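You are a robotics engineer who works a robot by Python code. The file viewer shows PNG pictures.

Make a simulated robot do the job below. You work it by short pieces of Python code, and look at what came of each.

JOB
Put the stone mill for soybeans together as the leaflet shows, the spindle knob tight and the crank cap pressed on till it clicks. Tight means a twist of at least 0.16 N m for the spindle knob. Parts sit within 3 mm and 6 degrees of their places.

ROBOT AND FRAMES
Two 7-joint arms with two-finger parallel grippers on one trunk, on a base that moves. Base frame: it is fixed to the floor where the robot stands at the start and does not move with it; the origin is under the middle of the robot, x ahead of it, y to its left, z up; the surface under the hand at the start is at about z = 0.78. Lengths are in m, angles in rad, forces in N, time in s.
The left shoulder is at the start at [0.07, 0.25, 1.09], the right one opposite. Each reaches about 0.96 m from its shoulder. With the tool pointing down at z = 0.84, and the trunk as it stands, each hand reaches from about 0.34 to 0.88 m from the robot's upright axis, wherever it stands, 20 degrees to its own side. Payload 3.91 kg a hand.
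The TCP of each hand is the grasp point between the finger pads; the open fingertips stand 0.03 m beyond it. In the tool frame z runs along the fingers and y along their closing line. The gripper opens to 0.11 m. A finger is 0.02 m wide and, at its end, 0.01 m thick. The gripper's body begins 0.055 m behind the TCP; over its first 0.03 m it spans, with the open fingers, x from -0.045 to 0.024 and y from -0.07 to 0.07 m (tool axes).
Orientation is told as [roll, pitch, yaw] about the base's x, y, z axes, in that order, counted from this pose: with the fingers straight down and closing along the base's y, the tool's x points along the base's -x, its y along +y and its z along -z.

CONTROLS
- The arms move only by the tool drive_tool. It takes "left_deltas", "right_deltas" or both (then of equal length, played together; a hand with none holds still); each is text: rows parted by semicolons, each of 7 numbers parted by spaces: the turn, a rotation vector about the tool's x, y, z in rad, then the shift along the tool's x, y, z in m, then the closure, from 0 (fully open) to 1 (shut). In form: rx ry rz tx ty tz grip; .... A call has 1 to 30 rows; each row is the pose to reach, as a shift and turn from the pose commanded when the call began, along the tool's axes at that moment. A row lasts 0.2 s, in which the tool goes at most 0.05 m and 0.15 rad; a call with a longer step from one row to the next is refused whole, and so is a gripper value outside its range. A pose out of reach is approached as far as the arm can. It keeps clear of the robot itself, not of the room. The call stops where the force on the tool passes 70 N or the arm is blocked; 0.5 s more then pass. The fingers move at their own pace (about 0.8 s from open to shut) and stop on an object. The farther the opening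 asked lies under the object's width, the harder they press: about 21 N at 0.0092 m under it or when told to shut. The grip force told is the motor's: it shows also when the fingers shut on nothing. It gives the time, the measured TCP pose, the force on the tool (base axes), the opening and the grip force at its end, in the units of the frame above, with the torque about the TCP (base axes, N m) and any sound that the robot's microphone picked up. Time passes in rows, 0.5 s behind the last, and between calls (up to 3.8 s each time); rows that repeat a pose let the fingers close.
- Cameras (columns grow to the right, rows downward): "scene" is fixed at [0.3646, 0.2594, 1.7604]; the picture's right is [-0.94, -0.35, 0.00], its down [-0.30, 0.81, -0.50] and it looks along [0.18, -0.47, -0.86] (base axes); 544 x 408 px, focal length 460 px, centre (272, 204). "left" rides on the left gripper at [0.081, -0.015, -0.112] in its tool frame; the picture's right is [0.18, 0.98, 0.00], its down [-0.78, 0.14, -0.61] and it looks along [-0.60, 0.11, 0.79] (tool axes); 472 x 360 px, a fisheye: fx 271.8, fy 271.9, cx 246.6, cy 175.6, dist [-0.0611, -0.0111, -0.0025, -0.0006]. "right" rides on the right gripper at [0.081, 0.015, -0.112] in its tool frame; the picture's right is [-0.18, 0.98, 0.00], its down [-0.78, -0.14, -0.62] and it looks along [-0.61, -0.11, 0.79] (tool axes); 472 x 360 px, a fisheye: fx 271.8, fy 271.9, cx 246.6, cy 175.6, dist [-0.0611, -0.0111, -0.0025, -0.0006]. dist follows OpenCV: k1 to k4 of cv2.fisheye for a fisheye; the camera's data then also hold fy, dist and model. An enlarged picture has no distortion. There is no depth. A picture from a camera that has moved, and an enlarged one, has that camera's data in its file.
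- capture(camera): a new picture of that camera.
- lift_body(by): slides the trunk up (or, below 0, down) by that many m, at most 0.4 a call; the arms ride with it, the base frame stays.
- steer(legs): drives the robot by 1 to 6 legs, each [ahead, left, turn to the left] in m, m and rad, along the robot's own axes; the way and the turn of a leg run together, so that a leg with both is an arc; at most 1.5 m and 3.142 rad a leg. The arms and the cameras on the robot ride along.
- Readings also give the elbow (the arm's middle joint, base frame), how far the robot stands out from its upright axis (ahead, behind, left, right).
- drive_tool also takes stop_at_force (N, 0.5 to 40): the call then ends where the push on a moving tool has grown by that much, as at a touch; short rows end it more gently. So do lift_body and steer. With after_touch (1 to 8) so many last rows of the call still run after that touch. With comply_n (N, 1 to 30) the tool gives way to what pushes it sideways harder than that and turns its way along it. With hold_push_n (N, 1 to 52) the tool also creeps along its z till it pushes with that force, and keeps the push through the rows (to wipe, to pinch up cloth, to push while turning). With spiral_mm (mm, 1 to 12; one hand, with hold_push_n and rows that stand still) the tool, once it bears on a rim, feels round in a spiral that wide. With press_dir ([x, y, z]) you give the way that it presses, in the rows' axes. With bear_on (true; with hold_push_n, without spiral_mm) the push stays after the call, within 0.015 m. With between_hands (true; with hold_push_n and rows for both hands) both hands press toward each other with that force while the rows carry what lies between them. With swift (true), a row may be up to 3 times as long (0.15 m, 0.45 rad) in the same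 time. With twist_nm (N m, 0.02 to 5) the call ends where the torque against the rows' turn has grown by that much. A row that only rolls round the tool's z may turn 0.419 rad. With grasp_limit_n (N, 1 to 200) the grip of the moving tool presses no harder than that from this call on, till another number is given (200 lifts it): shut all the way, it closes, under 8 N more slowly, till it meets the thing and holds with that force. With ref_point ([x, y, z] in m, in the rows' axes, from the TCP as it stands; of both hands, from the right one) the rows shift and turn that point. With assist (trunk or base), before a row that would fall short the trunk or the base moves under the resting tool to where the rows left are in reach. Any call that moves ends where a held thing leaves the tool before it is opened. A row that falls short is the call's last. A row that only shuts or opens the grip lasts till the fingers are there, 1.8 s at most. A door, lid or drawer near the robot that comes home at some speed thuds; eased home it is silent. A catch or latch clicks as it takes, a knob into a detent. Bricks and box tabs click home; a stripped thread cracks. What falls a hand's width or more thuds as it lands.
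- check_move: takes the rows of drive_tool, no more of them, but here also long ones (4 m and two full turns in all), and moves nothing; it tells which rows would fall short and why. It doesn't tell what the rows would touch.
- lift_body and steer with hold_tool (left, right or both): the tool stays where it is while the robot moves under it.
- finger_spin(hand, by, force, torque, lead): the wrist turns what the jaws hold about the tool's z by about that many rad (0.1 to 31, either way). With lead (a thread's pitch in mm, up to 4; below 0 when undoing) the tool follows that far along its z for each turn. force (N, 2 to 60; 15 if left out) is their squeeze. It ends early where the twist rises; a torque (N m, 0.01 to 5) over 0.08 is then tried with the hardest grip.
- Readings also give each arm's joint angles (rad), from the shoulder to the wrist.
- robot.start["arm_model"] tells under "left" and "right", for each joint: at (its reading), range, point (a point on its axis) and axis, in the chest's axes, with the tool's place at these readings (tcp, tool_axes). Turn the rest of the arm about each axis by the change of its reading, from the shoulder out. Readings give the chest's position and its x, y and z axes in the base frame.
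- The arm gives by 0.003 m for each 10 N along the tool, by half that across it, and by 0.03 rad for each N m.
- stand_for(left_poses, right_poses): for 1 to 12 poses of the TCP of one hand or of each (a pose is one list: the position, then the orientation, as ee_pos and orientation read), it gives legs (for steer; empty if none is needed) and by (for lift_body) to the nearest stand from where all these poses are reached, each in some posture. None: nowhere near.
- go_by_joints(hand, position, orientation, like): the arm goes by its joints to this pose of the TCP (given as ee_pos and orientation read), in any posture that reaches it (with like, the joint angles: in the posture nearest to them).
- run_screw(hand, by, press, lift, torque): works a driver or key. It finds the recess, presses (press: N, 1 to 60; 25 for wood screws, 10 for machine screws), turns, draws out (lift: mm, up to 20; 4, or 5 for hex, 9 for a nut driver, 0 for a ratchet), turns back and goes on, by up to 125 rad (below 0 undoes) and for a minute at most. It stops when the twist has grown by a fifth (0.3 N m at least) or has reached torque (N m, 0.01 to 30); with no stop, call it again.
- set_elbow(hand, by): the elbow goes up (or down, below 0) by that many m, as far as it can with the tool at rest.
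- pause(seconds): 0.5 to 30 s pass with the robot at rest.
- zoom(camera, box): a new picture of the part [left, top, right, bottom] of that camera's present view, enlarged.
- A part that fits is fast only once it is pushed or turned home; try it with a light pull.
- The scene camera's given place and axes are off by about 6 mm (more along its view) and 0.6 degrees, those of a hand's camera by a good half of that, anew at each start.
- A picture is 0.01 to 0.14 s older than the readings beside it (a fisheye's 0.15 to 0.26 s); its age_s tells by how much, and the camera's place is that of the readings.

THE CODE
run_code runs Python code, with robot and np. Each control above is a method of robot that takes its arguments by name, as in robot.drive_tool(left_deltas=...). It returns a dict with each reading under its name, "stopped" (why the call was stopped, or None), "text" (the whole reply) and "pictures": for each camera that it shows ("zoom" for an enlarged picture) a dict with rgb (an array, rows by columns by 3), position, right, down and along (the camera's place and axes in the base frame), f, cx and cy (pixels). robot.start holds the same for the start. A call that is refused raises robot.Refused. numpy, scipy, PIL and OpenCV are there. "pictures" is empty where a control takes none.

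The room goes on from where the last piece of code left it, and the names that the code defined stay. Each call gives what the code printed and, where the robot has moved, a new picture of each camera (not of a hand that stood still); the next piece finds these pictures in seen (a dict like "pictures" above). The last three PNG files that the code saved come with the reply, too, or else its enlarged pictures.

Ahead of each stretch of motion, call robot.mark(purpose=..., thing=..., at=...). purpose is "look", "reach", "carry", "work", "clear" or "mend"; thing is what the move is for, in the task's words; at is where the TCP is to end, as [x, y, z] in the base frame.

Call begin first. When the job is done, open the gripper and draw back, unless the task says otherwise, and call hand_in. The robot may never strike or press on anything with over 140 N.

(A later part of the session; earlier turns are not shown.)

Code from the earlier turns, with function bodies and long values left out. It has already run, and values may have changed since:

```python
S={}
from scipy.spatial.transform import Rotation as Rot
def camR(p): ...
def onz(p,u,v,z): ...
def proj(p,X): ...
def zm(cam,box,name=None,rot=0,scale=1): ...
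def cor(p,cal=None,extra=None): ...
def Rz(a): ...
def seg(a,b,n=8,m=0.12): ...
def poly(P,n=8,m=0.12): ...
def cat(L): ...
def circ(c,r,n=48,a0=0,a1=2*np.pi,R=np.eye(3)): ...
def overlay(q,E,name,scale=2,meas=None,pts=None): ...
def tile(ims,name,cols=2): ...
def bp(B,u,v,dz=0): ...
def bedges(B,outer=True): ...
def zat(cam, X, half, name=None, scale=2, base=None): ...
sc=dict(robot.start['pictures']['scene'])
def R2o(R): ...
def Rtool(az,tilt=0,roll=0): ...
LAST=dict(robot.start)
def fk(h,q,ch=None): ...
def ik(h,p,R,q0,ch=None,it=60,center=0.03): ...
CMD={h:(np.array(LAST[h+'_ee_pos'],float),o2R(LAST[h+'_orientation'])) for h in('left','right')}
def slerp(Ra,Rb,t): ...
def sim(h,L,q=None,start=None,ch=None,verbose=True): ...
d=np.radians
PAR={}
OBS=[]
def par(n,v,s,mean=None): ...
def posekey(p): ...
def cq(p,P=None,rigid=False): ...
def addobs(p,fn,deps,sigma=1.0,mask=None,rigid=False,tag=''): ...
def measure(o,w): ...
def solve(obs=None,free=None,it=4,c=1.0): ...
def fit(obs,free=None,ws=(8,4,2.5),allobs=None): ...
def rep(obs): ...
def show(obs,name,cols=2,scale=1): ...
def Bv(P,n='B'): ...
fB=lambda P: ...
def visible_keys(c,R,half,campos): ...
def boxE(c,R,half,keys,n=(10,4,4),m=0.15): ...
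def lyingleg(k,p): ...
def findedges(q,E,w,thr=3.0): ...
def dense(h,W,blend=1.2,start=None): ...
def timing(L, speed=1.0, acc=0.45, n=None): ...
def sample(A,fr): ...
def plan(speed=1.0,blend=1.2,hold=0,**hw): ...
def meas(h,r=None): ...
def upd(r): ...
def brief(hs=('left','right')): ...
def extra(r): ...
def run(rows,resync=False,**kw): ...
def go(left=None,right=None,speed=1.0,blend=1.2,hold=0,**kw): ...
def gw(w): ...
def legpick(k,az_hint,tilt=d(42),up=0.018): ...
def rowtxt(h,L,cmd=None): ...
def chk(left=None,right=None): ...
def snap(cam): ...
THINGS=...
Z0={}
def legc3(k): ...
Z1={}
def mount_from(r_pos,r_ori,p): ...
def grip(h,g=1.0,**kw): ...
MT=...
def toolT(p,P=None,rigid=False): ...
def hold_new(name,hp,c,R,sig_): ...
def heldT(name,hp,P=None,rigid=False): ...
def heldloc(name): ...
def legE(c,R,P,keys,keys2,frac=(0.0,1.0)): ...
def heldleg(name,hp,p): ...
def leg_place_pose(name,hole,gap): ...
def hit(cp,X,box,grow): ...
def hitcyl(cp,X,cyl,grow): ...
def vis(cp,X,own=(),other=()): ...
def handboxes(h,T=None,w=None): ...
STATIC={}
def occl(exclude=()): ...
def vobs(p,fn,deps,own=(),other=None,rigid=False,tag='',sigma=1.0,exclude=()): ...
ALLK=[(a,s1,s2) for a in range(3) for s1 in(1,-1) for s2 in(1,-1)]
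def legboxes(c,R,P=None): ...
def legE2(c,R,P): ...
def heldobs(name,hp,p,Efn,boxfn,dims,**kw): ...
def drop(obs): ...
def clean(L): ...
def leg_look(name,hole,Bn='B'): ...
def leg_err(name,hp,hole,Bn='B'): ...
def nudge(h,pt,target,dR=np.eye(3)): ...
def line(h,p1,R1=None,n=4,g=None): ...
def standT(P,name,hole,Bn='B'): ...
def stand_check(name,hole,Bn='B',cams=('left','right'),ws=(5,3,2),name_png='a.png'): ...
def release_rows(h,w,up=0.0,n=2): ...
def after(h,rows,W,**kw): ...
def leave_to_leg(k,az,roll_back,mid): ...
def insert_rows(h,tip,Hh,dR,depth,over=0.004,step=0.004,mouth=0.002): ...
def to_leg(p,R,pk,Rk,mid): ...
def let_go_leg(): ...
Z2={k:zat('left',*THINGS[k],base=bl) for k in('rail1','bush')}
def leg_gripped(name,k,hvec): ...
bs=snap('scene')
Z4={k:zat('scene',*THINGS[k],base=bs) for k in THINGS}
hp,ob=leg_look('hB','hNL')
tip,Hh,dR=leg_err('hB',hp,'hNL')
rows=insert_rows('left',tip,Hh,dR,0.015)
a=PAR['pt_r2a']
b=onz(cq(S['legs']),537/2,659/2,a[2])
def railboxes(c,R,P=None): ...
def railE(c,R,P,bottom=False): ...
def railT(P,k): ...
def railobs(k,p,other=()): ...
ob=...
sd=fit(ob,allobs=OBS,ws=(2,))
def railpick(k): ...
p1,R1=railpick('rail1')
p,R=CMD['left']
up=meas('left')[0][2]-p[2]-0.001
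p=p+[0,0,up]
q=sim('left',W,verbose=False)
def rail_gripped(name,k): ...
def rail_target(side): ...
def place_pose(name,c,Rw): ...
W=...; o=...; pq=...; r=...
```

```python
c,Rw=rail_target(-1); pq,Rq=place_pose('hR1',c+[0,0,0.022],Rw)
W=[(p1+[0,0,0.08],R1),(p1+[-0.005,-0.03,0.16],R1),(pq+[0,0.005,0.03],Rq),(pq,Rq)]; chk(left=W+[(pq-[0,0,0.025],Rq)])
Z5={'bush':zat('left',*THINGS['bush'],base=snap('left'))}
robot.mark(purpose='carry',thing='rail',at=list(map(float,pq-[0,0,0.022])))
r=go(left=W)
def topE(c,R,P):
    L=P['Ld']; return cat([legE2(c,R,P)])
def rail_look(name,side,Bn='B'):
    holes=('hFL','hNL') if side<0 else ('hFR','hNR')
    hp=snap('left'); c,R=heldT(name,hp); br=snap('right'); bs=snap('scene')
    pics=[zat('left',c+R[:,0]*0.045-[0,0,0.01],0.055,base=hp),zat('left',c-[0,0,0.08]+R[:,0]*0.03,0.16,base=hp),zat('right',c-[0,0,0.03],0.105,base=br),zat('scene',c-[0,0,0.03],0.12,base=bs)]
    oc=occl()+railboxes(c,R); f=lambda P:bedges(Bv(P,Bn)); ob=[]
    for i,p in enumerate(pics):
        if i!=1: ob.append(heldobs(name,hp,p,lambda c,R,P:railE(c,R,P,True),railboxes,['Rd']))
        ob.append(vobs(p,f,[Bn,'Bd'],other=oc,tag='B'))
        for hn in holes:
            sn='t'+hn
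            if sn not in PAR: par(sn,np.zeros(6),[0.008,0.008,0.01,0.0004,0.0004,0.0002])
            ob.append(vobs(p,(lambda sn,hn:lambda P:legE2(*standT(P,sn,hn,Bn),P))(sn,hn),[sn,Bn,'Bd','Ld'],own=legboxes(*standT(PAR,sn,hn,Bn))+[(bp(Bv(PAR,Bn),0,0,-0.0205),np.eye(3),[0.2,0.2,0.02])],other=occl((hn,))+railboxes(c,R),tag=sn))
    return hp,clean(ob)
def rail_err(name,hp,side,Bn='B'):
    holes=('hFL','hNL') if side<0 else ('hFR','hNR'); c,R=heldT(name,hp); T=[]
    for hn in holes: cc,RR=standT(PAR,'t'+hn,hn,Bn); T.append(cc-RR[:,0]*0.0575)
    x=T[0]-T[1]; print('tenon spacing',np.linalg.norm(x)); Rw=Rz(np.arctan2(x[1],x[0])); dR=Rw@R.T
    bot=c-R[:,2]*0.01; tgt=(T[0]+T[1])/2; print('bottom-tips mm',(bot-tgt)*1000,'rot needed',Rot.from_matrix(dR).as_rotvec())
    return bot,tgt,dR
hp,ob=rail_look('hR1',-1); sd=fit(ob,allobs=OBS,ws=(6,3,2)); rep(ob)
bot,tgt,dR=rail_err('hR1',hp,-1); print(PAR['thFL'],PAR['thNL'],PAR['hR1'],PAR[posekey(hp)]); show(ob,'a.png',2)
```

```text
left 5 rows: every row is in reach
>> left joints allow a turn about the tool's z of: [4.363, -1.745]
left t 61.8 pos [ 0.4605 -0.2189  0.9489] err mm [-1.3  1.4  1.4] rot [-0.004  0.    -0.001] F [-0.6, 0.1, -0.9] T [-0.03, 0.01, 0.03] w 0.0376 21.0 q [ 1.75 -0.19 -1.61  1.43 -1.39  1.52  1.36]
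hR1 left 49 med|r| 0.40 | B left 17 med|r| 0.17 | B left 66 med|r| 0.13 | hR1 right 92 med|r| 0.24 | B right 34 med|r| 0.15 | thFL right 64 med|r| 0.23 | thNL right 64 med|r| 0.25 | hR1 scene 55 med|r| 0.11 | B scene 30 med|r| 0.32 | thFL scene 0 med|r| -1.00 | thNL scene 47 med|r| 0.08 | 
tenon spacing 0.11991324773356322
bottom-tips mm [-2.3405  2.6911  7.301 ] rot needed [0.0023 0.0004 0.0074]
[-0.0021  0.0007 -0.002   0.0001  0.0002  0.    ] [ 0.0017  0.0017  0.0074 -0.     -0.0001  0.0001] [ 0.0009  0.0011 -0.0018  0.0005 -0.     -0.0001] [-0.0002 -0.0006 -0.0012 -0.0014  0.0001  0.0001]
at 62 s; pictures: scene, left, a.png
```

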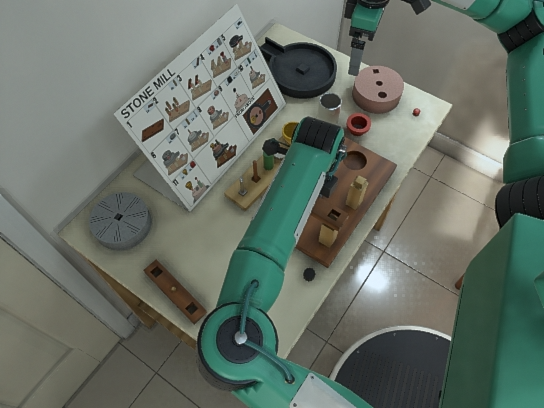

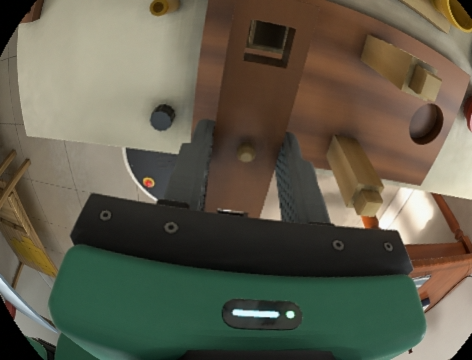

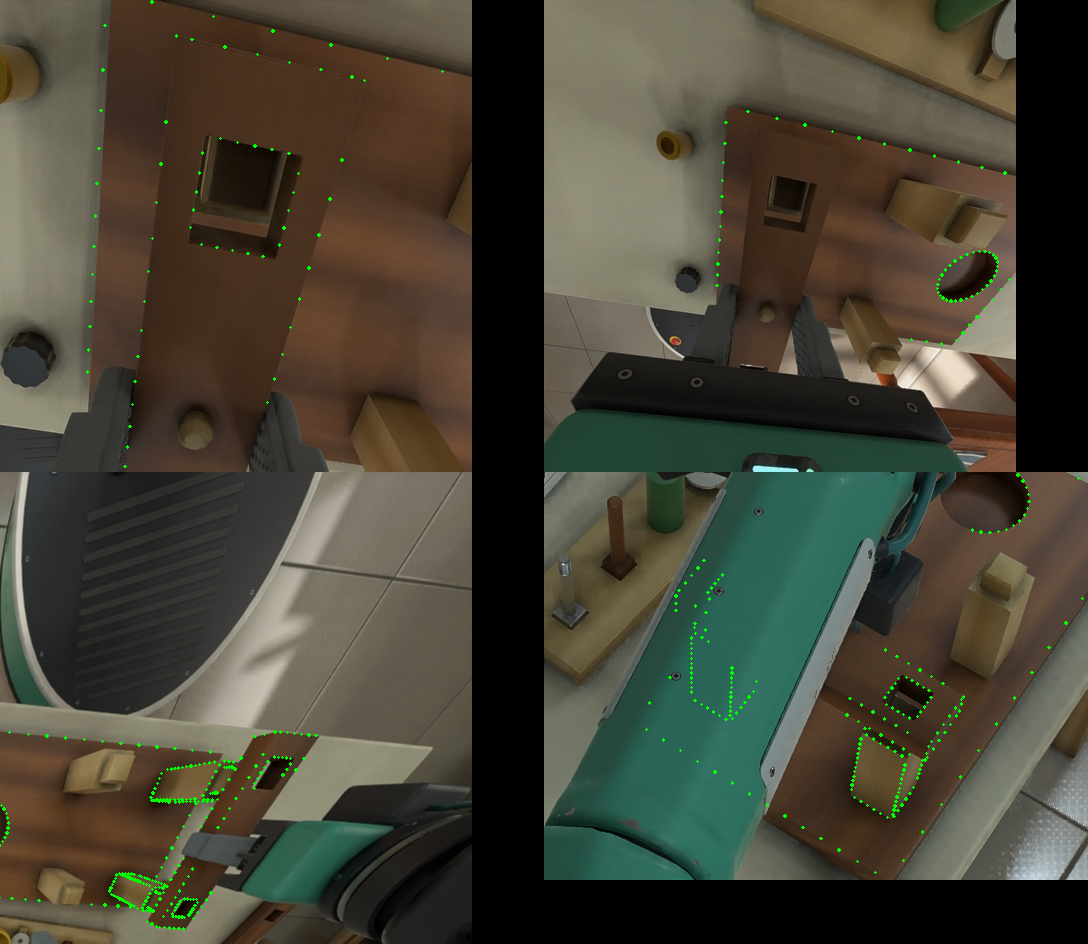

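```python
def armboxes(h):
    P=fk(h,LAST[h+'_joint angles'])[2]; L=[]
    for a,b,r_ in((P[3],P[5],0.052),(P[1],P[3],0.06)):
        x=(b-a)/np.linalg.norm(b-a); y=np.cross([0,0,1],x); y/=np.linalg.norm(y)
        L.append(((a+b)/2,np.c_[x,y,np.cross(x,y)],[np.linalg.norm(b-a)/2+r_,r_,r_]))
    return L
def occl(exclude=()):
    L=handboxes('left')+handboxes('right')+armboxes('left')+armboxes('right')
    for k,v in STATIC.items():
        if k not in exclude: L+=v
    return L
rows=insert_rows('left',bot,tgt,dR@dR,0.015,over=0.004,mouth=0.003)
rows=[rows[0]]+rows
robot.mark(purpose='work',thing='rail',at=list(map(float,rows[-1][0]+[0,0,0.004])))
r=run({'left':rows},stop_at_force=14)
hp,ob=rail_look('hR1',-1); sd=fit(ob,allobs=OBS,ws=(4,2)); rep(ob)
bot,tgt,dR=rail_err('hR1',hp,-1); zat('right',bot,0.07,'a.png',scale=2);
```

```text
>> left joints allow a turn about the tool's z of: [4.363, -1.745]
left t 63.6 pos [ 0.4625 -0.2226  0.9271] err mm [-1.7  0.5  5.9] rot [-0.003 -0.    -0.003] F [0.6, 1.1, 9.2] T [0.11, 0.02, -0.12] w 0.0376 20.5 q [ 1.72 -0.2  -1.64  1.41 -1.41  1.49  1.36]
hR1 left 47 med|r| 0.32 | B left 17 med|r| 0.22 | B left 58 med|r| 0.17 | hR1 scene 42 med|r| 0.24 | B scene 23 med|r| 0.25 | thNL scene 23 med|r| 0.16 | 
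tenon spacing 0.1199196966086002
bottom-tips mm [  0.278   -1.0782 -14.8165] rot needed [ 0.0017  0.002  -0.0006]
at 64 s; pictures: scene, left, a.png
```

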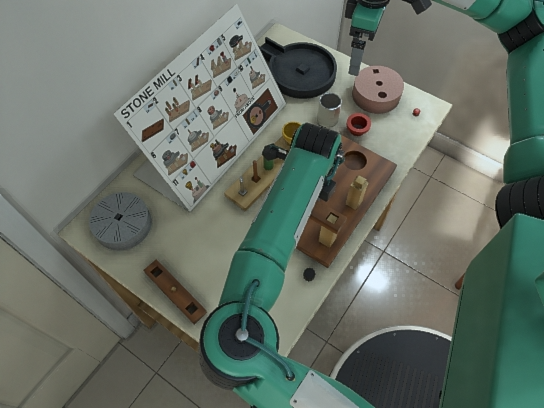

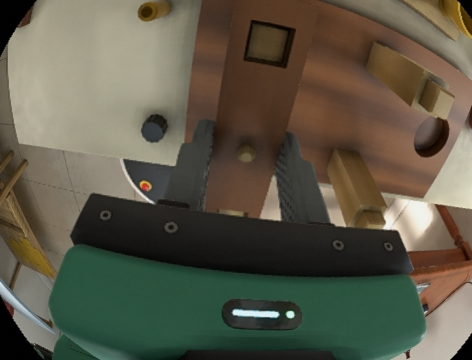

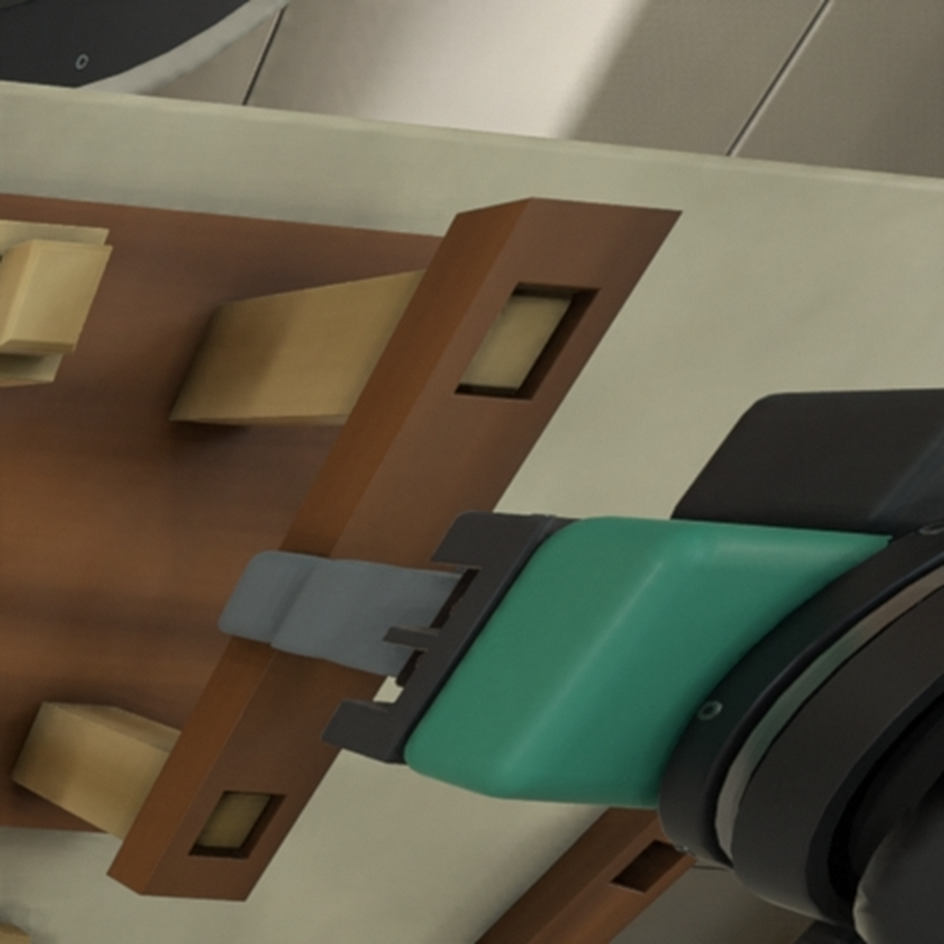

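```python
def inside(cp,b):
    if len(b)!=3: return False
    return np.all(np.abs(b[1].T@(cp-b[0]))<np.array(b[2])+0.003)
_vis0=vis
def vis(cp,X,own=(),other=()): return _vis0(cp,X,own,[b for b in other if not inside(cp,b)])
STATIC['railL']=railboxes(*rail_target(-1))
p2,R2=railpick('rail2')
p,R=CMD['left']; up=meas('left')[0][2]-p[2]-0.001
robot.mark(purpose='clear',thing='rail',at=list(map(float,p+[0,0,0.05])))
run({'left':release_rows('left',0.06,up)})
p,R=CMD['left']
W=[(p+[0,0,0.05],R),(p+[0.05,0.07,0.055],R),(p2+[-0.01,-0.01,0.08],R2),(p2+[0,0,0.04],R2),(p2+[0.0012,-0.001,-0.0005],R2)]; chk(left=W)
robot.mark(purpose='reach',thing='rail',at=list(map(float,p2)))
r=go(left=W)
if not r['stopped'] and np.linalg.norm(meas('left')[0]-p2)<0.005:
    r=grip('left')
    o=rail_gripped('hR2','rail2'); show([o],'a.png')
def chest_at(x,y,th,z=1.09): return np.array([x+0.003*np.cos(th),y+0.003*np.sin(th),z]),Rz(th)
c,Rw=rail_target(1); pq,Rq=place_pose('hR2',c+[0,0,0.022],Rw)
for st in[(0,-0.12,0),(0,-0.12,-0.12),(0,-0.16,-0.1)]:
    ch=chest_at(*st); print(st)
    q,e=ik('left',pq+[0,0,0.03],Rq,LAST['left_joint angles'],ch,it=100); print(' L',np.round(q,2),round(e,4))
    for p_,az in(([0.64,-0.715,0.825],np.pi),([0.45,-0.279,0.99],np.pi-1.5),([0.5165,-0.57,0.86],np.pi)):
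        q,e=ik('right',np.array(p_),Rtool(az),LAST['right_joint angles'],ch,it=100); print(' R',np.round(q,2),round(e,4))
q=cq(sc)
for uv in[(500,228),(466,270),(447,405)]: print([onz(q,*uv,z).round(3) for z in(0.9,1.1,1.3)])
```

```text
>> left joints allow a turn about the tool's z of: [4.363, -1.745]
left t 64.6 pos [ 0.4631 -0.2242  0.9273] err mm [-1.1 -1.1  1.2] rot [-0.002  0.002  0.   ] F [0.3, 0.9, 0.5] T [0.03, 0.01, -0.01] w 0.0596 0.0 q [ 1.72 -0.21 -1.64  1.41 -1.4   1.5   1.36]
left 5 rows: every row is in reach
>> left joints allow a turn about the tool's z of: [3.491, -2.443]
left t 67.5 pos [0.6857 0.023  0.8124] err mm [-1.7  0.3  0.8] rot [-0.003  0.001  0.006] F [1.3, 0.4, 1.2] T [0.01, 0.02, -0.03] w 0.0596 0.1 q [ 1.52  0.22 -1.73  1.2  -1.55  1.4   0.58]
>> left joints allow a turn about the tool's z of: [3.491, -2.443]
left t 68.3 pos [0.6862 0.0227 0.8128] err mm [-1.2  0.   1.2] rot [-0.     0.002  0.006] F [-0.1, -0.1, 0.9] T [-0.02, 0.05, -0.02] w 0.0377 21.1 q [ 1.52  0.22 -1.73  1.2  -1.55  1.4   0.58]
in hand [-0.0001 -0.      0.0216]
hR2 left 61 med|r| 0.40 | 
[ 0.0018  0.0025  0.0046  0.0009 -0.0002 -0.0002]
(0, -0.12, 0)
 L [ 1.86 -0.21 -1.66  1.46 -1.26  1.46  1.39] 0.0
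 R [ 1.44  1.08 -1.59  1.13  1.57 -1.43  0.05] 0.0
 R [ 2.11  0.75 -1.94  2.15  1.92 -1.38  2.8 ] 0.0001
 R [ 1.52  1.3  -1.62  1.86  1.53 -1.48  0.56] 0.0
(0, -0.12, -0.12)
 L [ 1.87 -0.07 -1.68  1.57 -1.26  1.44  1.48] 0.0
 R [ 1.47  0.87 -1.61  1.    1.58 -1.44  0.01] 0.0
 R [ 2.09  0.59 -1.92  2.06  1.94 -1.34  2.73] 0.0001
 R [ 1.57  1.11 -1.68  1.78  1.55 -1.46  0.55] 0.0
(0, -0.16, -0.1)
 L [ 1.88  0.01 -1.69  1.67 -1.26  1.43  1.48] 0.0
 R [ 1.47  0.91 -1.62  1.13  1.57 -1.43  0.12] 0.0
 R [ 2.16  0.49 -1.98  2.04  2.   -1.26  2.78] 0.0001
 R [ 1.57  1.09 -1.69  1.84  1.55 -1.46  0.65] 0.0
[array([ 0.07 , -0.315,  0.9  ]), array([ 0.137, -0.183,  1.1  ]), array([ 0.204, -0.05 ,  1.3  ])]
[array([ 0.122, -0.195,  0.9  ]), array([ 0.177, -0.09 ,  1.1  ]), array([0.232, 0.015, 1.3  ])]
[array([0.113, 0.068, 0.9  ]), array([0.17 , 0.113, 1.1  ]), array([0.227, 0.157, 1.3  ])]
at 68 s; pictures: scene, left, a.png
```

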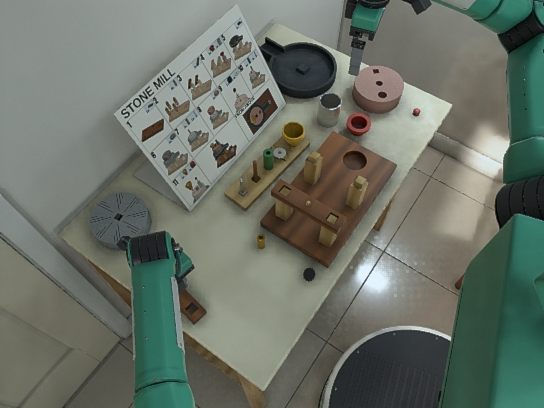

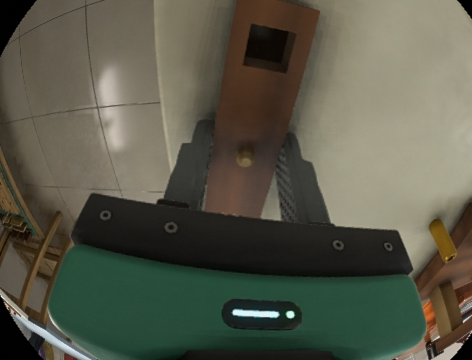

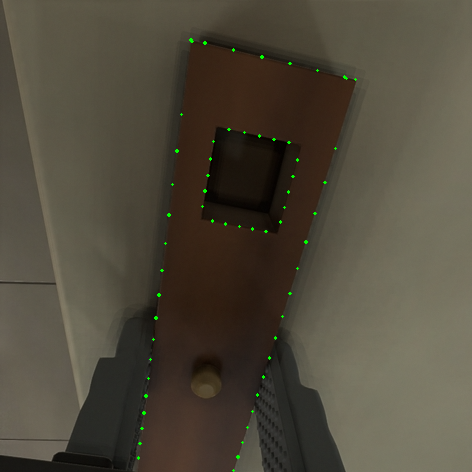

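```python
def resync(hs=('left','right')):
    for h in hs: CMD[h]=meas(h)
def steer(legs,**kw):
    r=robot.steer(legs=legs,**kw); upd(r); extra(r); resync(); print('base',r['robot x, y, heading'],'chest',r['chest position'],r['stopped']); brief(); return r
th=-0.1; sh=np.array([0,-0.13,0])
pre=Rz(-th)@(pq+[0,0,0.035]-sh); Rpre=Rz(-th)@Rq
W=[(p2+[0,0,0.07],R2),(p2+[-0.06,-0.04,0.17],slerp(R2,Rpre,0.3)),(pre,Rpre)]; chk(left=W)
robot.mark(purpose='carry',thing='rail',at=list(map(float,pq-[0,0,0.022])))
r=go(left=W)
r=steer([[0,-0.13,-0.1]])
```

```text
left 3 rows: every row is in reach
>> left joints allow a turn about the tool's z of: [4.538, -1.571]
left t 71.1 pos [ 0.4508 -0.1628  0.9828] err mm [-1.9  0.4  2.3] rot [-0.002 -0.002 -0.004] F [-0.8, 0.6, -0.1] T [0.03, 0.02, -0.02] w 0.0377 21.0 q [ 1.8  -0.05 -1.58  1.61 -1.35  1.54  1.5 ]
base [-0.0101, -0.1341, -0.098] chest [-0.0037, -0.1345, 1.0911] None
left t 72.8 pos [ 0.4263 -0.3377  0.9818] err mm [0. 0. 0.] rot [0. 0. 0.] F [0.7, -0.9, -0.4] T [0.03, 0.02, 0.01] w 0.0377 21.0 q [ 1.8  -0.05 -1.58  1.61 -1.35  1.54  1.51]
right t 72.8 pos [ 0.3964 -0.6841  1.1133] err mm [0. 0. 0.] rot [0. 0. 0.] F [-0.6, -1.3, 0.5] T [0.01, 0.01, -0.03] w 0.1102 0.1 q [ 2.22  1.39 -1.72  1.81  1.81 -2.01  0.47]
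at 73 s; pictures: scene, right, left
```

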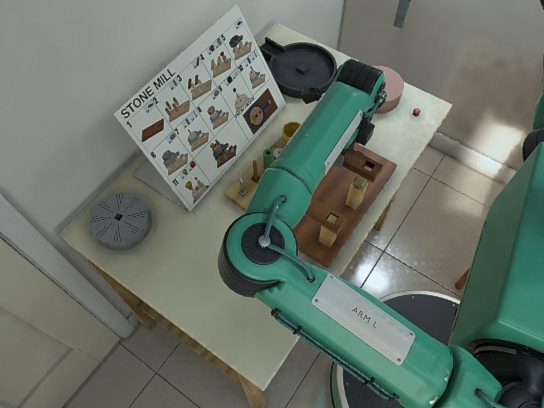

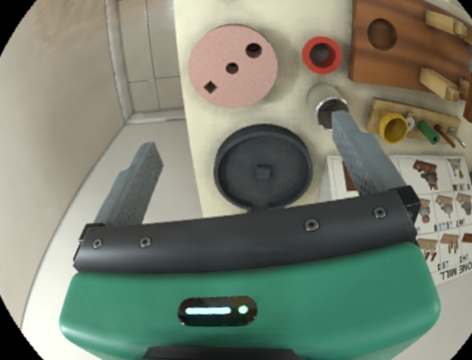

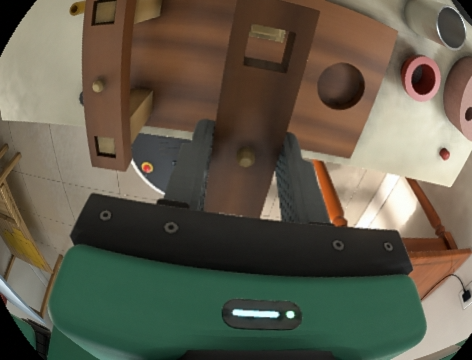

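```python
STAND=[None]; NST=[0]
def new_stand():
    NST[0]+=1; n='stand%d'%NST[0]; par(n,np.zeros(6),[0.002,0.002,0.005,0.005,0.005,0.001]); STAND[0]=n
PIV=np.array([0.45,-0.28,0.9])
def wp(p,P):
    s_=p.get('stand')
    if not s_: return p
    v=P[s_]; R=Rot.from_rotvec(v[:3]).as_matrix(); q=dict(p)
    q['position']=PIV+R@(p['position']-PIV)+v[3:]; q['right'],q['down'],q['along']=(R@camR(p)).T; return q
def cq(p,P=None,rigid=False):
    P=P or PAR; k=None if rigid else posekey(p)
    return cor(wp(p,P),P,None if k is None else P[k])
def toolT(p,P=None,rigid=False):
    P=P or PAR; h=p['cam']; q=cor(wp(p,P),{h:np.zeros(6)},None if rigid else P[posekey(p)])
    R=camR(q)@MT[h][0].T; return q['position']-R@MT[h][1],R
_zm0=zm; _snap0=snap; _addobs0=addobs
def zm(cam,box,name=None,rot=0,scale=1):
    z=_zm0(cam,box,name,rot,scale)
    if cam!='scene': z['stand']=STAND[0]
    return z
def snap(cam):
    z=_snap0(cam)
    if cam!='scene': z['stand']=STAND[0]
    return z
def addobs(p,fn,deps,sigma=1.0,mask=None,rigid=False,tag=''):
    deps=list(deps)
    if p.get('stand'): deps.append(p['stand'])
    if STAND[0] and any(k.startswith('pose_') for k in deps): deps.append(STAND[0])
    return _addobs0(p,fn,list(dict.fromkeys(deps)),sigma,mask,rigid,tag)
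def zat(cam,X,half,name=None,scale=2,base=None):
    p=base or snap(cam); q=cq(p,rigid=True)
    X=np.array(X,float); d_=X-q['position']; d_/=np.linalg.norm(d_)
    a=np.cross(q['down'],d_); a/=np.linalg.norm(a); b=np.cross(d_,a)
    u=proj(q,[X+half*a,X-half*a,X+half*b,X-half*b]); H,W=p['rgb'].shape[:2]
    box=[max(0,u[:,0].min()),max(0,u[:,1].min()),min(W,u[:,0].max()),min(H,u[:,1].max())]
    return zm(cam,box,name,scale=scale)
new_stand()
hp=snap('left'); br=snap('right'); bs=snap('scene'); c,R=heldT('hR2',hp); oc=occl()+railboxes(c,R)
def railon(side,p,oc): 
    f=lambda P:railE(bp(Bv(P),side*0.06,0,0.095),Rz(P['B'][3]+np.pi/2),P)
    return vobs(p,f,['B','Bd','Rd'],own=railboxes(*rail_target(side)),other=oc,tag='railon',sigma=2.0)
pl=zat('left',bp(Bv(PAR),0.05,0),0.2,base=hp); pr=zat('right',bp(Bv(PAR),0.15,0),0.12,base=br)
ob=clean([vobs(pl,fB,['B','Bd'],other=oc,tag='B'),vobs(pr,fB,['B','Bd'],other=oc,tag='B'),vobs(zat('scene',bp(Bv(PAR),0.05,0),0.2,base=bs),fB,['B','Bd'],other=oc,tag='B')])
show(ob,'a.png',3)
sd=fit(ob,free=['stand1',posekey(hp),posekey(br)],ws=(10,5,2.5)); rep(ob); print(PAR['stand1'],sd['stand1'],PAR[posekey(hp)],PAR[posekey(br)])
Z6={k:zat('right',*THINGS[k],base=br) for k in('cup','strainer','ustone','basin')}
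Z6L={k:zat('left',*THINGS[k],base=hp) for k in('cup','strainer','cap')}
tile(list(Z6.values())+list(Z6L.values())[:2],'b.png',3)
```

```text
B left 65 med|r| 0.07 | B right 63 med|r| 0.13 | B scene 17 med|r| 0.15 | 
[-0.0007  0.0002  0.002   0.0001  0.0026  0.0004] [0.0018 0.0019 0.0012 0.0006 0.0006 0.0006] [ 0.0005  0.      0.0002  0.0001 -0.0004 -0.0005] [ 0.0007  0.0004 -0.0007 -0.     -0.0005 -0.0004]
at 73 s; pictures: a.png, b.png
```

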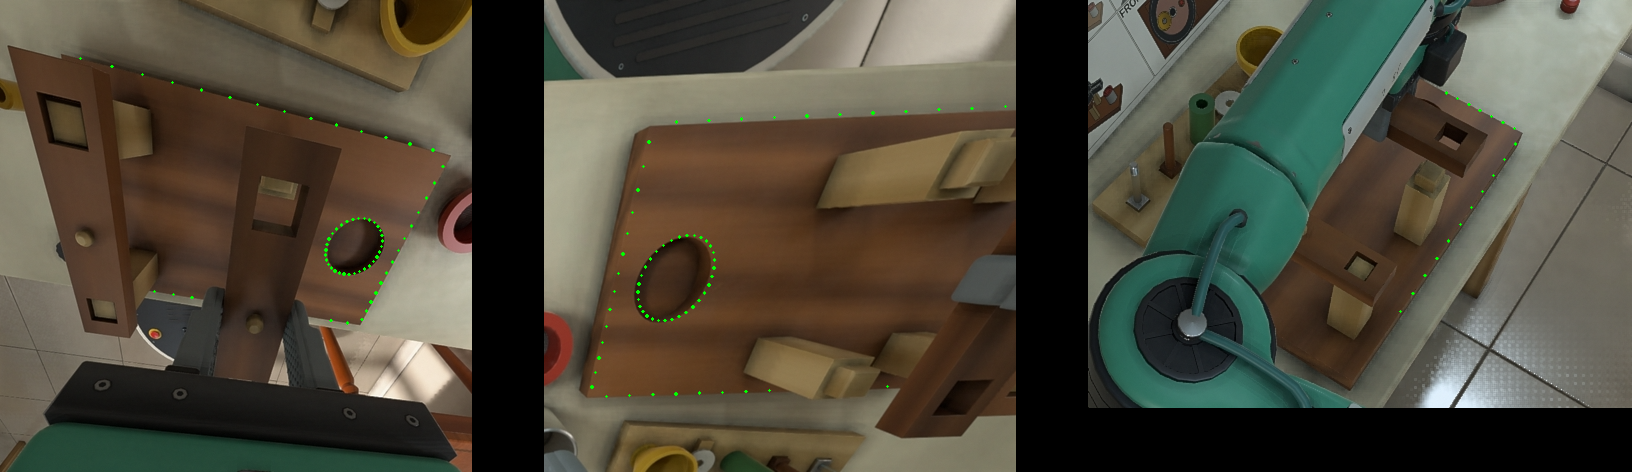

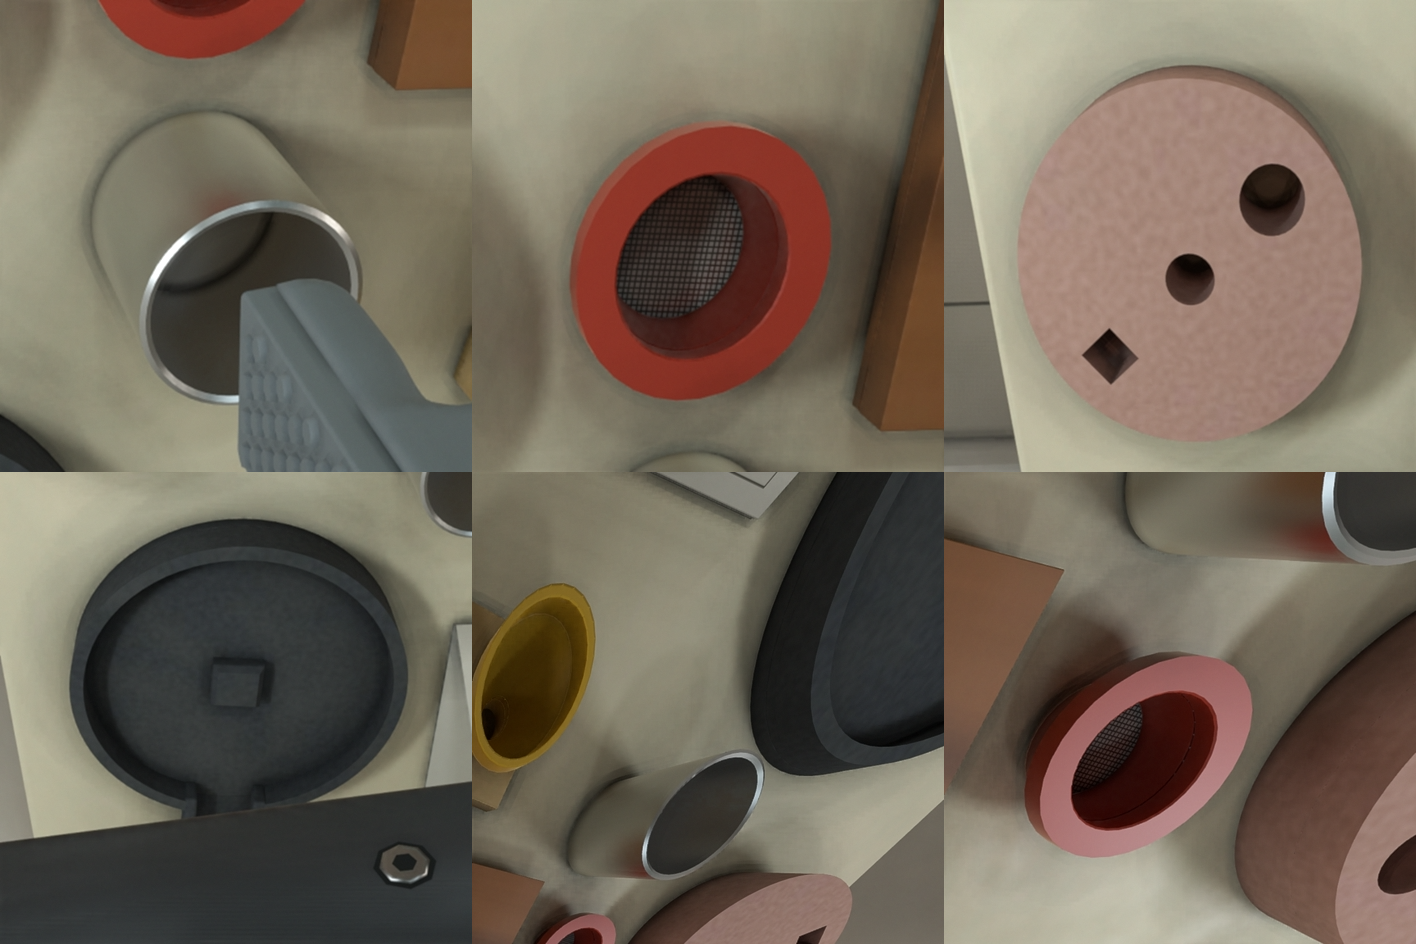

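```python
c,R=heldT('hR2',hp); ct,Rw=rail_target(1); p,Rq=nudge('left',c,ct+[0,0,0.021],Rw@R.T)
r=go(left=[(p+[0,0,0.01],Rq),(p,Rq)],speed=0.6)
hp,ob=rail_look('hR2',1); sd=fit(ob,allobs=OBS,ws=(6,3,2)); rep(ob)
bot,tgt,dR=rail_err('hR2',hp,1); print(PAR['thFR'],PAR['thNR'],PAR['hR2'],PAR[posekey(hp)],PAR['stand1']); show(ob,'a.png',2)
```

```text
>> left joints allow a turn about the tool's z of: [4.363, -1.571]
left t 73.9 pos [ 0.4353 -0.3409  0.9457] err mm [1.6 1.2 1.6] rot [-0.003  0.003 -0.002] F [0.4, 0.3, -0.1] T [-0.03, 0.01, 0.01] w 0.0377 21.1 q [ 1.75 -0.06 -1.63  1.59 -1.39  1.5   1.49]
hR2 left 48 med|r| 0.33 | B left 45 med|r| 0.21 | B left 63 med|r| 0.12 | hR2 right 96 med|r| 0.27 | B right 61 med|r| 0.20 | thFR right 67 med|r| 0.14 | thNR right 64 med|r| 0.29 | hR2 scene 54 med|r| 0.14 | B scene 23 med|r| 0.25 | thNR scene 55 med|r| 0.16 | 
tenon spacing 0.12078357390205348
bottom-tips mm [-0.3659 -2.3677  4.9099] rot needed [-0.0025 -0.0013 -0.0005]
[-0.0006  0.0016  0.0012  0.0003 -0.      0.    ] [ 0.002  -0.0007  0.0084 -0.0003 -0.0001  0.0002] [ 0.0025  0.0044  0.0029  0.001  -0.      0.0004] [ 0.0006  0.0013 -0.0011  0.0008 -0.0004  0.0006] [ 0.0003  0.0003  0.0035 -0.0007  0.0013 -0.0003]
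at 74 s; pictures: scene, left, a.png
```

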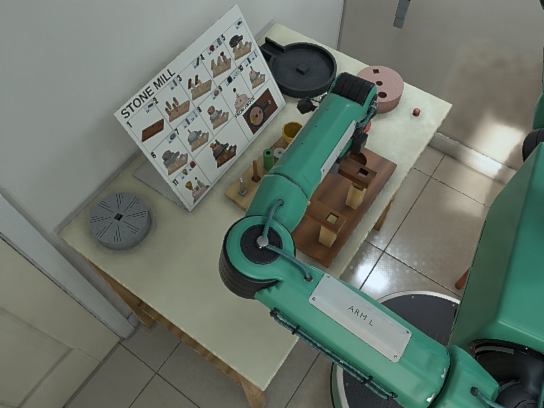

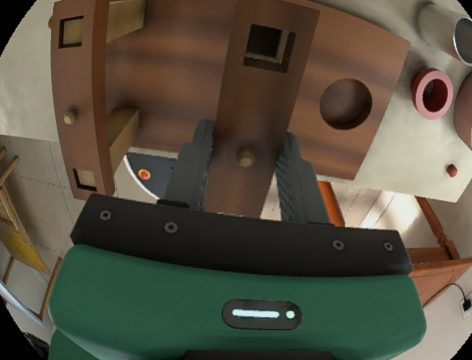

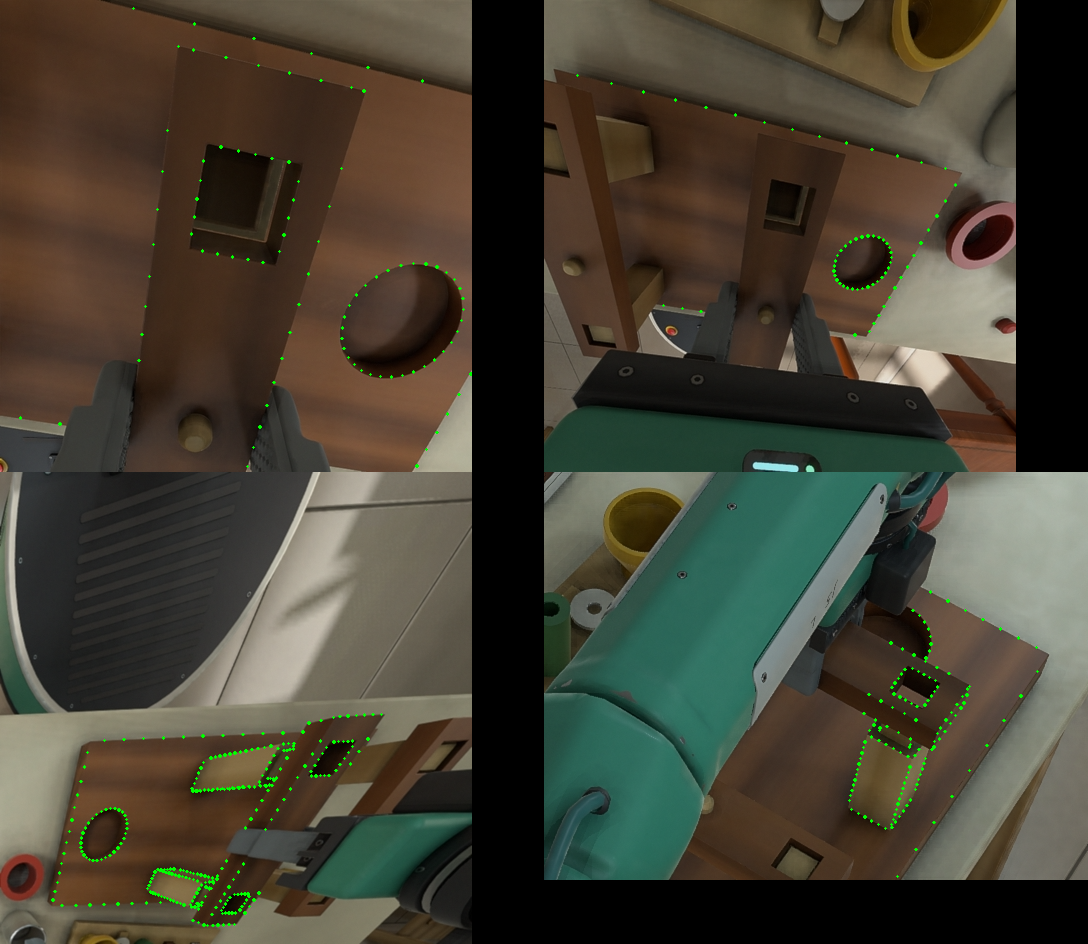

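```python
rows=insert_rows('left',bot,tgt,dR,0.015,over=0.004,mouth=0.003)
rows=[rows[0]]+rows
robot.mark(purpose='work',thing='rail',at=list(map(float,rows[-1][0]+[0,0,0.004])))
r=run({'left':rows},stop_at_force=14)
hp,ob=rail_look('hR2',1); sd=fit(ob,allobs=OBS,ws=(4,2)); rep(ob)
bot,tgt,dR=rail_err('hR2',hp,1)
# round parts: list of circles (radius, height) about a vertical axis
def ringE(c,rings,R=np.eye(3),n=40): return cat([circ(np.array(c)+R[:,2]*z,r_,n,R=R) for r_,z in rings])
def silE(c,r_,z0,z1,cp,R=np.eye(3),n=8):
    a=R[:,2]; v=cp-c; v=v-a*(a@v); D=np.linalg.norm(v); v=v/D; w=np.cross(a,v); cs=r_/D; sn=np.sqrt(1-cs*cs)
    return cat([seg(c+r_*(cs*v+s_*sn*w)+a*z0,c+r_*(cs*v+s_*sn*w)+a*z1,n,0.1) for s_ in(1,-1)])
par('cup',PAR['pt_cup'][:2],0.05); par('Cd',[0.0295,0.0265,0.075],0.005)
par('strn',PAR['pt_str'][:2],0.05); par('Sd',[0.0325,0.0215,0.038,0.01],0.005)
def onT(P,k): return np.r_[P[k][:2],P['zT'][0]]
def cupobs(p):
    cp=cq(p)['position']
    return vobs(p,lambda P:cat([ringE(onT(P,'cup'),[(P['Cd'][0],P['Cd'][2]-0.0005),(P['Cd'][1],P['Cd'][2]-0.0005)]),silE(onT(P,'cup'),P['Cd'][0],0.005,0.07,cp)]),['cup','Cd','zT'],other=[],tag='cup')
def strobs(p):
    return vobs(p,lambda P:ringE(onT(P,'strn'),[(P['Sd'][0],P['Sd'][2]),(P['Sd'][1],P['Sd'][2])]),['strn','Sd','zT'],other=[],tag='str')
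ob=[cupobs(p) for p in(Z0['cup','right'],Z4['cup'],Z6['cup'],Z6L['cup'])]+[strobs(p) for p in(Z0['strainer','right'],Z4['strainer'],Z6['strainer'],Z6L['strainer'])]
sd=fit(ob,free=['cup','Cd','strn','Sd'],ws=(10,6,3)); rep(ob)
for k in('cup','Cd','strn','Sd'): print(k,PAR[k],sd[k])
tile([overlay(cq(o.p),o.fn(PAR),None,1).resize((400,400*o.p['rgb'].shape[0]//o.p['rgb'].shape[1])) for o in ob],'a.png',4)
```

```text
>> left joints allow a turn about the tool's z of: [4.363, -1.571]
left t 75.7 pos [ 0.4343 -0.3394  0.9254] err mm [0.3 0.2 5.2] rot [-0.     0.002 -0.005] F [1.8, 1.5, 9.9] T [0.02, -0.01, -0.04] w 0.0377 20.7 q [ 1.72 -0.06 -1.66  1.6  -1.42  1.47  1.49]
hR2 left 50 med|r| 0.28 | B left 34 med|r| 0.29 | B left 64 med|r| 0.13 | hR2 right 97 med|r| 0.25 | B right 62 med|r| 0.19 | thFR right 43 med|r| 0.12 | thNR right 43 med|r| 0.35 | hR2 scene 53 med|r| 0.20 | B scene 25 med|r| 0.23 | thNR scene 36 med|r| 0.10 | 
tenon spacing 0.12074054018040277
bottom-tips mm [ -0.3704   0.7695 -14.4708] rot needed [ 0.0002 -0.0003  0.0033]
cup right 84 med|r| 1.32 | cup scene 80 med|r| 1.20 | cup right 61 med|r| 1.16 | cup left 91 med|r| 0.88 | str right 80 med|r| 0.52 | str scene 80 med|r| 1.01 | str right 80 med|r| 0.64 | str left 80 med|r| 0.90 | 
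cup [ 0.5159 -0.5702] [0. 0.]
Cd [0.0285 0.0269 0.0745] [0.     0.     0.0001]
strn [ 0.4299 -0.5618] [0. 0.]
Sd [0.0324 0.022  0.0332 0.01  ] [0.     0.     0.0001 0.005 ]
at 76 s; pictures: scene, left, a.png
```

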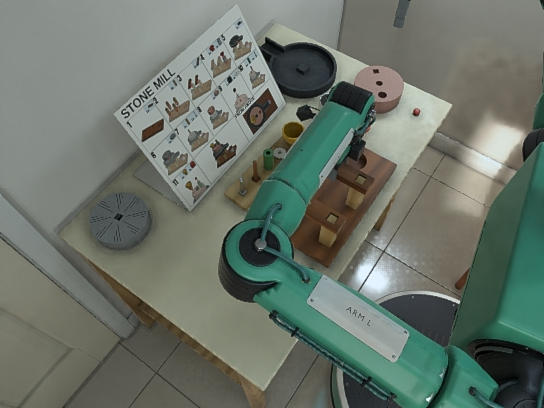

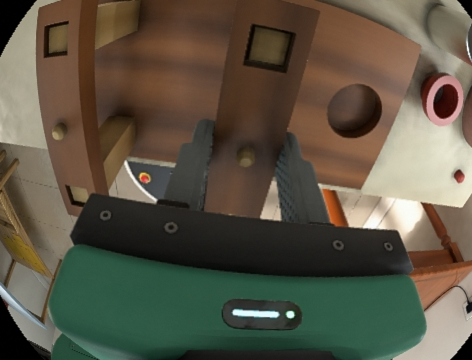

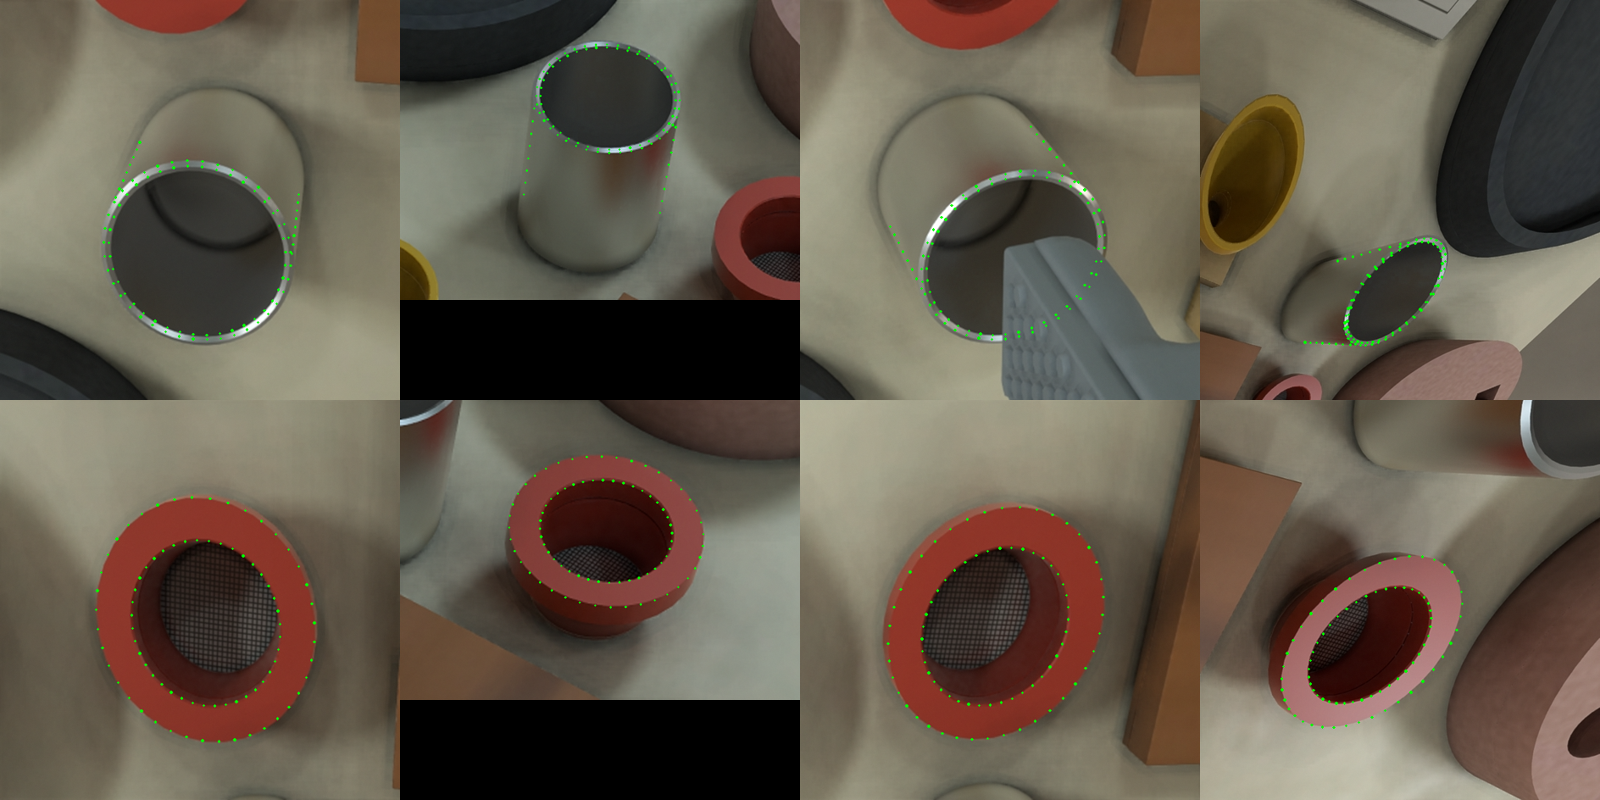

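```python
drop(ob[:4])
def cupobs(p):
    cp=cq(p)['position']
    return vobs(p,lambda P:ringE(onT(P,'cup'),[(P['Cd'][1],P['Cd'][2]-0.0005)]),['cup','Cd','zT'],other=[],tag='cup')
ob=[cupobs(p) for p in(Z0['cup','right'],Z4['cup'],Z6L['cup'])]+ob[4:]
sd=fit(ob,allobs=OBS,ws=(3,2)); rep(ob)
for k in('cup','Cd','strn','Sd','right','left','stand1','B'): print(k,PAR[k],sd[k])
STATIC['railR']=railboxes(*rail_target(1))
def tocmd(X):
    v=PAR[STAND[0]]; return PIV+Rot.from_rotvec(v[:3]).as_matrix().T@(np.array(X,float)-PIV-v[3:])
p,R=CMD['left']; up=meas('left')[0][2]-p[2]-0.001
robot.mark(purpose='clear',thing='rail',at=list(map(float,p+[0,0,0.05])))
run({'left':release_rows('left',0.06,up)})
p,R=CMD['left']; Rpark=Rtool(-1.95,d(42),np.pi); ppark=np.array([0.55,-0.03,1.0])
WL=[(p+[0,0,0.055],R),(p+[0.03,0.08,0.08],slerp(R,Rpark,0.2)),(ppark,Rpark)]
Rc=Rtool(np.pi-0.1); pc=tocmd([*PAR['cup'],0.858])
WR=[(pc+[0,0,0.06],Rc,gw(0.085))]
chk(left=WL); chk(right=WR)
robot.mark(purpose='reach',thing='cup',at=list(map(float,pc)))
r=go(left=WL,right=WR)
br=snap('right'); bl=snap('left')
ob=[cupobs(zat('right',[*PAR['cup'],0.85],0.05,base=br)),strobs(zat('right',[*PAR['strn'],0.81],0.05,base=br))]
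ob+=clean([vobs(zat('right',bp(Bv(PAR),0.17,0),0.11,base=br),fB,['B','Bd'],tag='B'),vobs(zat('left',bp(Bv(PAR),0.0,0),0.17,base=bl),fB,['B','Bd'],tag='B')])
sd=fit(ob,allobs=OBS,ws=(10,5,2.5)); rep(ob)
for k in('cup','Cd','strn','Sd','right','stand1',posekey(br),posekey(bl)): print(k,PAR[k],sd[k])
show(ob,'a.png',2); print(toolT(br)[0]-CMD['right'][0])
```

```text
cup right 35 med|r| 0.80 | cup scene 37 med|r| 0.46 | cup left 40 med|r| 0.43 | str right 79 med|r| 0.54 | str scene 78 med|r| 0.58 | str right 79 med|r| 0.56 | str left 80 med|r| 0.46 | 
cup [ 0.5163 -0.5704] [0.0003 0.0003]
Cd [0.0295 0.0268 0.0748] [0.005  0.     0.0003]
strn [ 0.43  -0.562] [0.0003 0.0003]
Sd [0.0324 0.0221 0.0334 0.01  ] [0.     0.     0.0002 0.005 ]
right [ 0.0055 -0.0034  0.0022  0.0024 -0.0006  0.0003] [0.0007 0.0008 0.0008 0.0004 0.0004 0.0004]
left [-0.0001  0.002   0.      0.0005 -0.0004 -0.0018] [0.0004 0.0006 0.0005 0.0002 0.0003 0.0002]
stand1 [-0.0002  0.0011  0.0022 -0.0007  0.0009 -0.0002] [0.001  0.001  0.0007 0.0004 0.0003 0.0004]
B [ 0.4497 -0.2795  0.8071 -1.8206] [0.0002 0.0002 0.0003 0.0007]
>> left joints allow a turn about the tool's z of: [4.363, -1.571]
left t 76.7 pos [ 0.4342 -0.3391  0.9253] err mm [0.2 0.5 0.9] rot [ 0.002  0.003 -0.005] F [0.0, -0.2, 0.2] T [0.02, -0.03, 0.01] w 0.0597 0.2 q [ 1.72 -0.06 -1.66  1.6  -1.42  1.47  1.49]
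left 4 rows: every row is in reach
right 1 rows: every row is in reach
>> left joints allow a turn about the tool's z of: [5.236, -1.396] / right joints allow a turn about the tool's z of: [2.269, -3.665]
left t 80.9 pos [ 0.5518 -0.0297  1.0009] err mm [1.8 0.3 0.9] rot [ 0.002  0.002 -0.002] F [0.0, -0.7, -0.6] T [-0.01, 0.01, 0.01] w 0.0597 0.1 q [ 1.59  0.91 -1.46  1.8  -0.92  1.27  2.13]
right t 80.9 pos [ 0.5134 -0.5682  0.9196] err mm [-3.   3.2  1.4] rot [-0.002  0.003  0.   ] F [-1.3, -0.3, 0.1] T [0.01, 0.0, 0.0] w 0.0863 0.0 q [ 1.86  1.11 -1.88  1.81  1.68 -1.49  0.68]
cup right 33 med|r| 0.88 | str right 65 med|r| 1.02 | B right 53 med|r| 0.28 | B left 26 med|r| 0.21 | 
cup [ 0.5163 -0.5703] [0.0003 0.0003]
Cd [0.0295 0.0268 0.0749] [0.005  0.     0.0003]
strn [ 0.43   -0.5619] [0.0003 0.0003]
Sd [0.0324 0.0221 0.0335 0.01  ] [0.     0.     0.0002 0.005 ]
right [ 0.0055 -0.0036  0.0022  0.0025 -0.0006  0.0003] [0.0006 0.0008 0.0008 0.0004 0.0004 0.0004]
stand1 [-0.0003  0.0011  0.0018 -0.0006  0.0008 -0.0002] [0.0009 0.0009 0.0006 0.0003 0.0003 0.0003]
pose_right_0.4355_-0.5451_1.0331_0.5904_-0.1703 [ 0.     -0.0007  0.0006  0.0001 -0.      0.0004] [0.0009 0.0009 0.0007 0.0003 0.0003 0.0003]
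pose_left_0.5866_0.1031_1.0291_-0.2607_-0.9484 [-0.0002 -0.0002  0.0003  0.      0.0002  0.0004] [0.0009 0.0009 0.0009 0.0004 0.0004 0.0005]
[-0.0016  0.0039  0.0024]
at 81 s; pictures: scene, right, left, a.png
```

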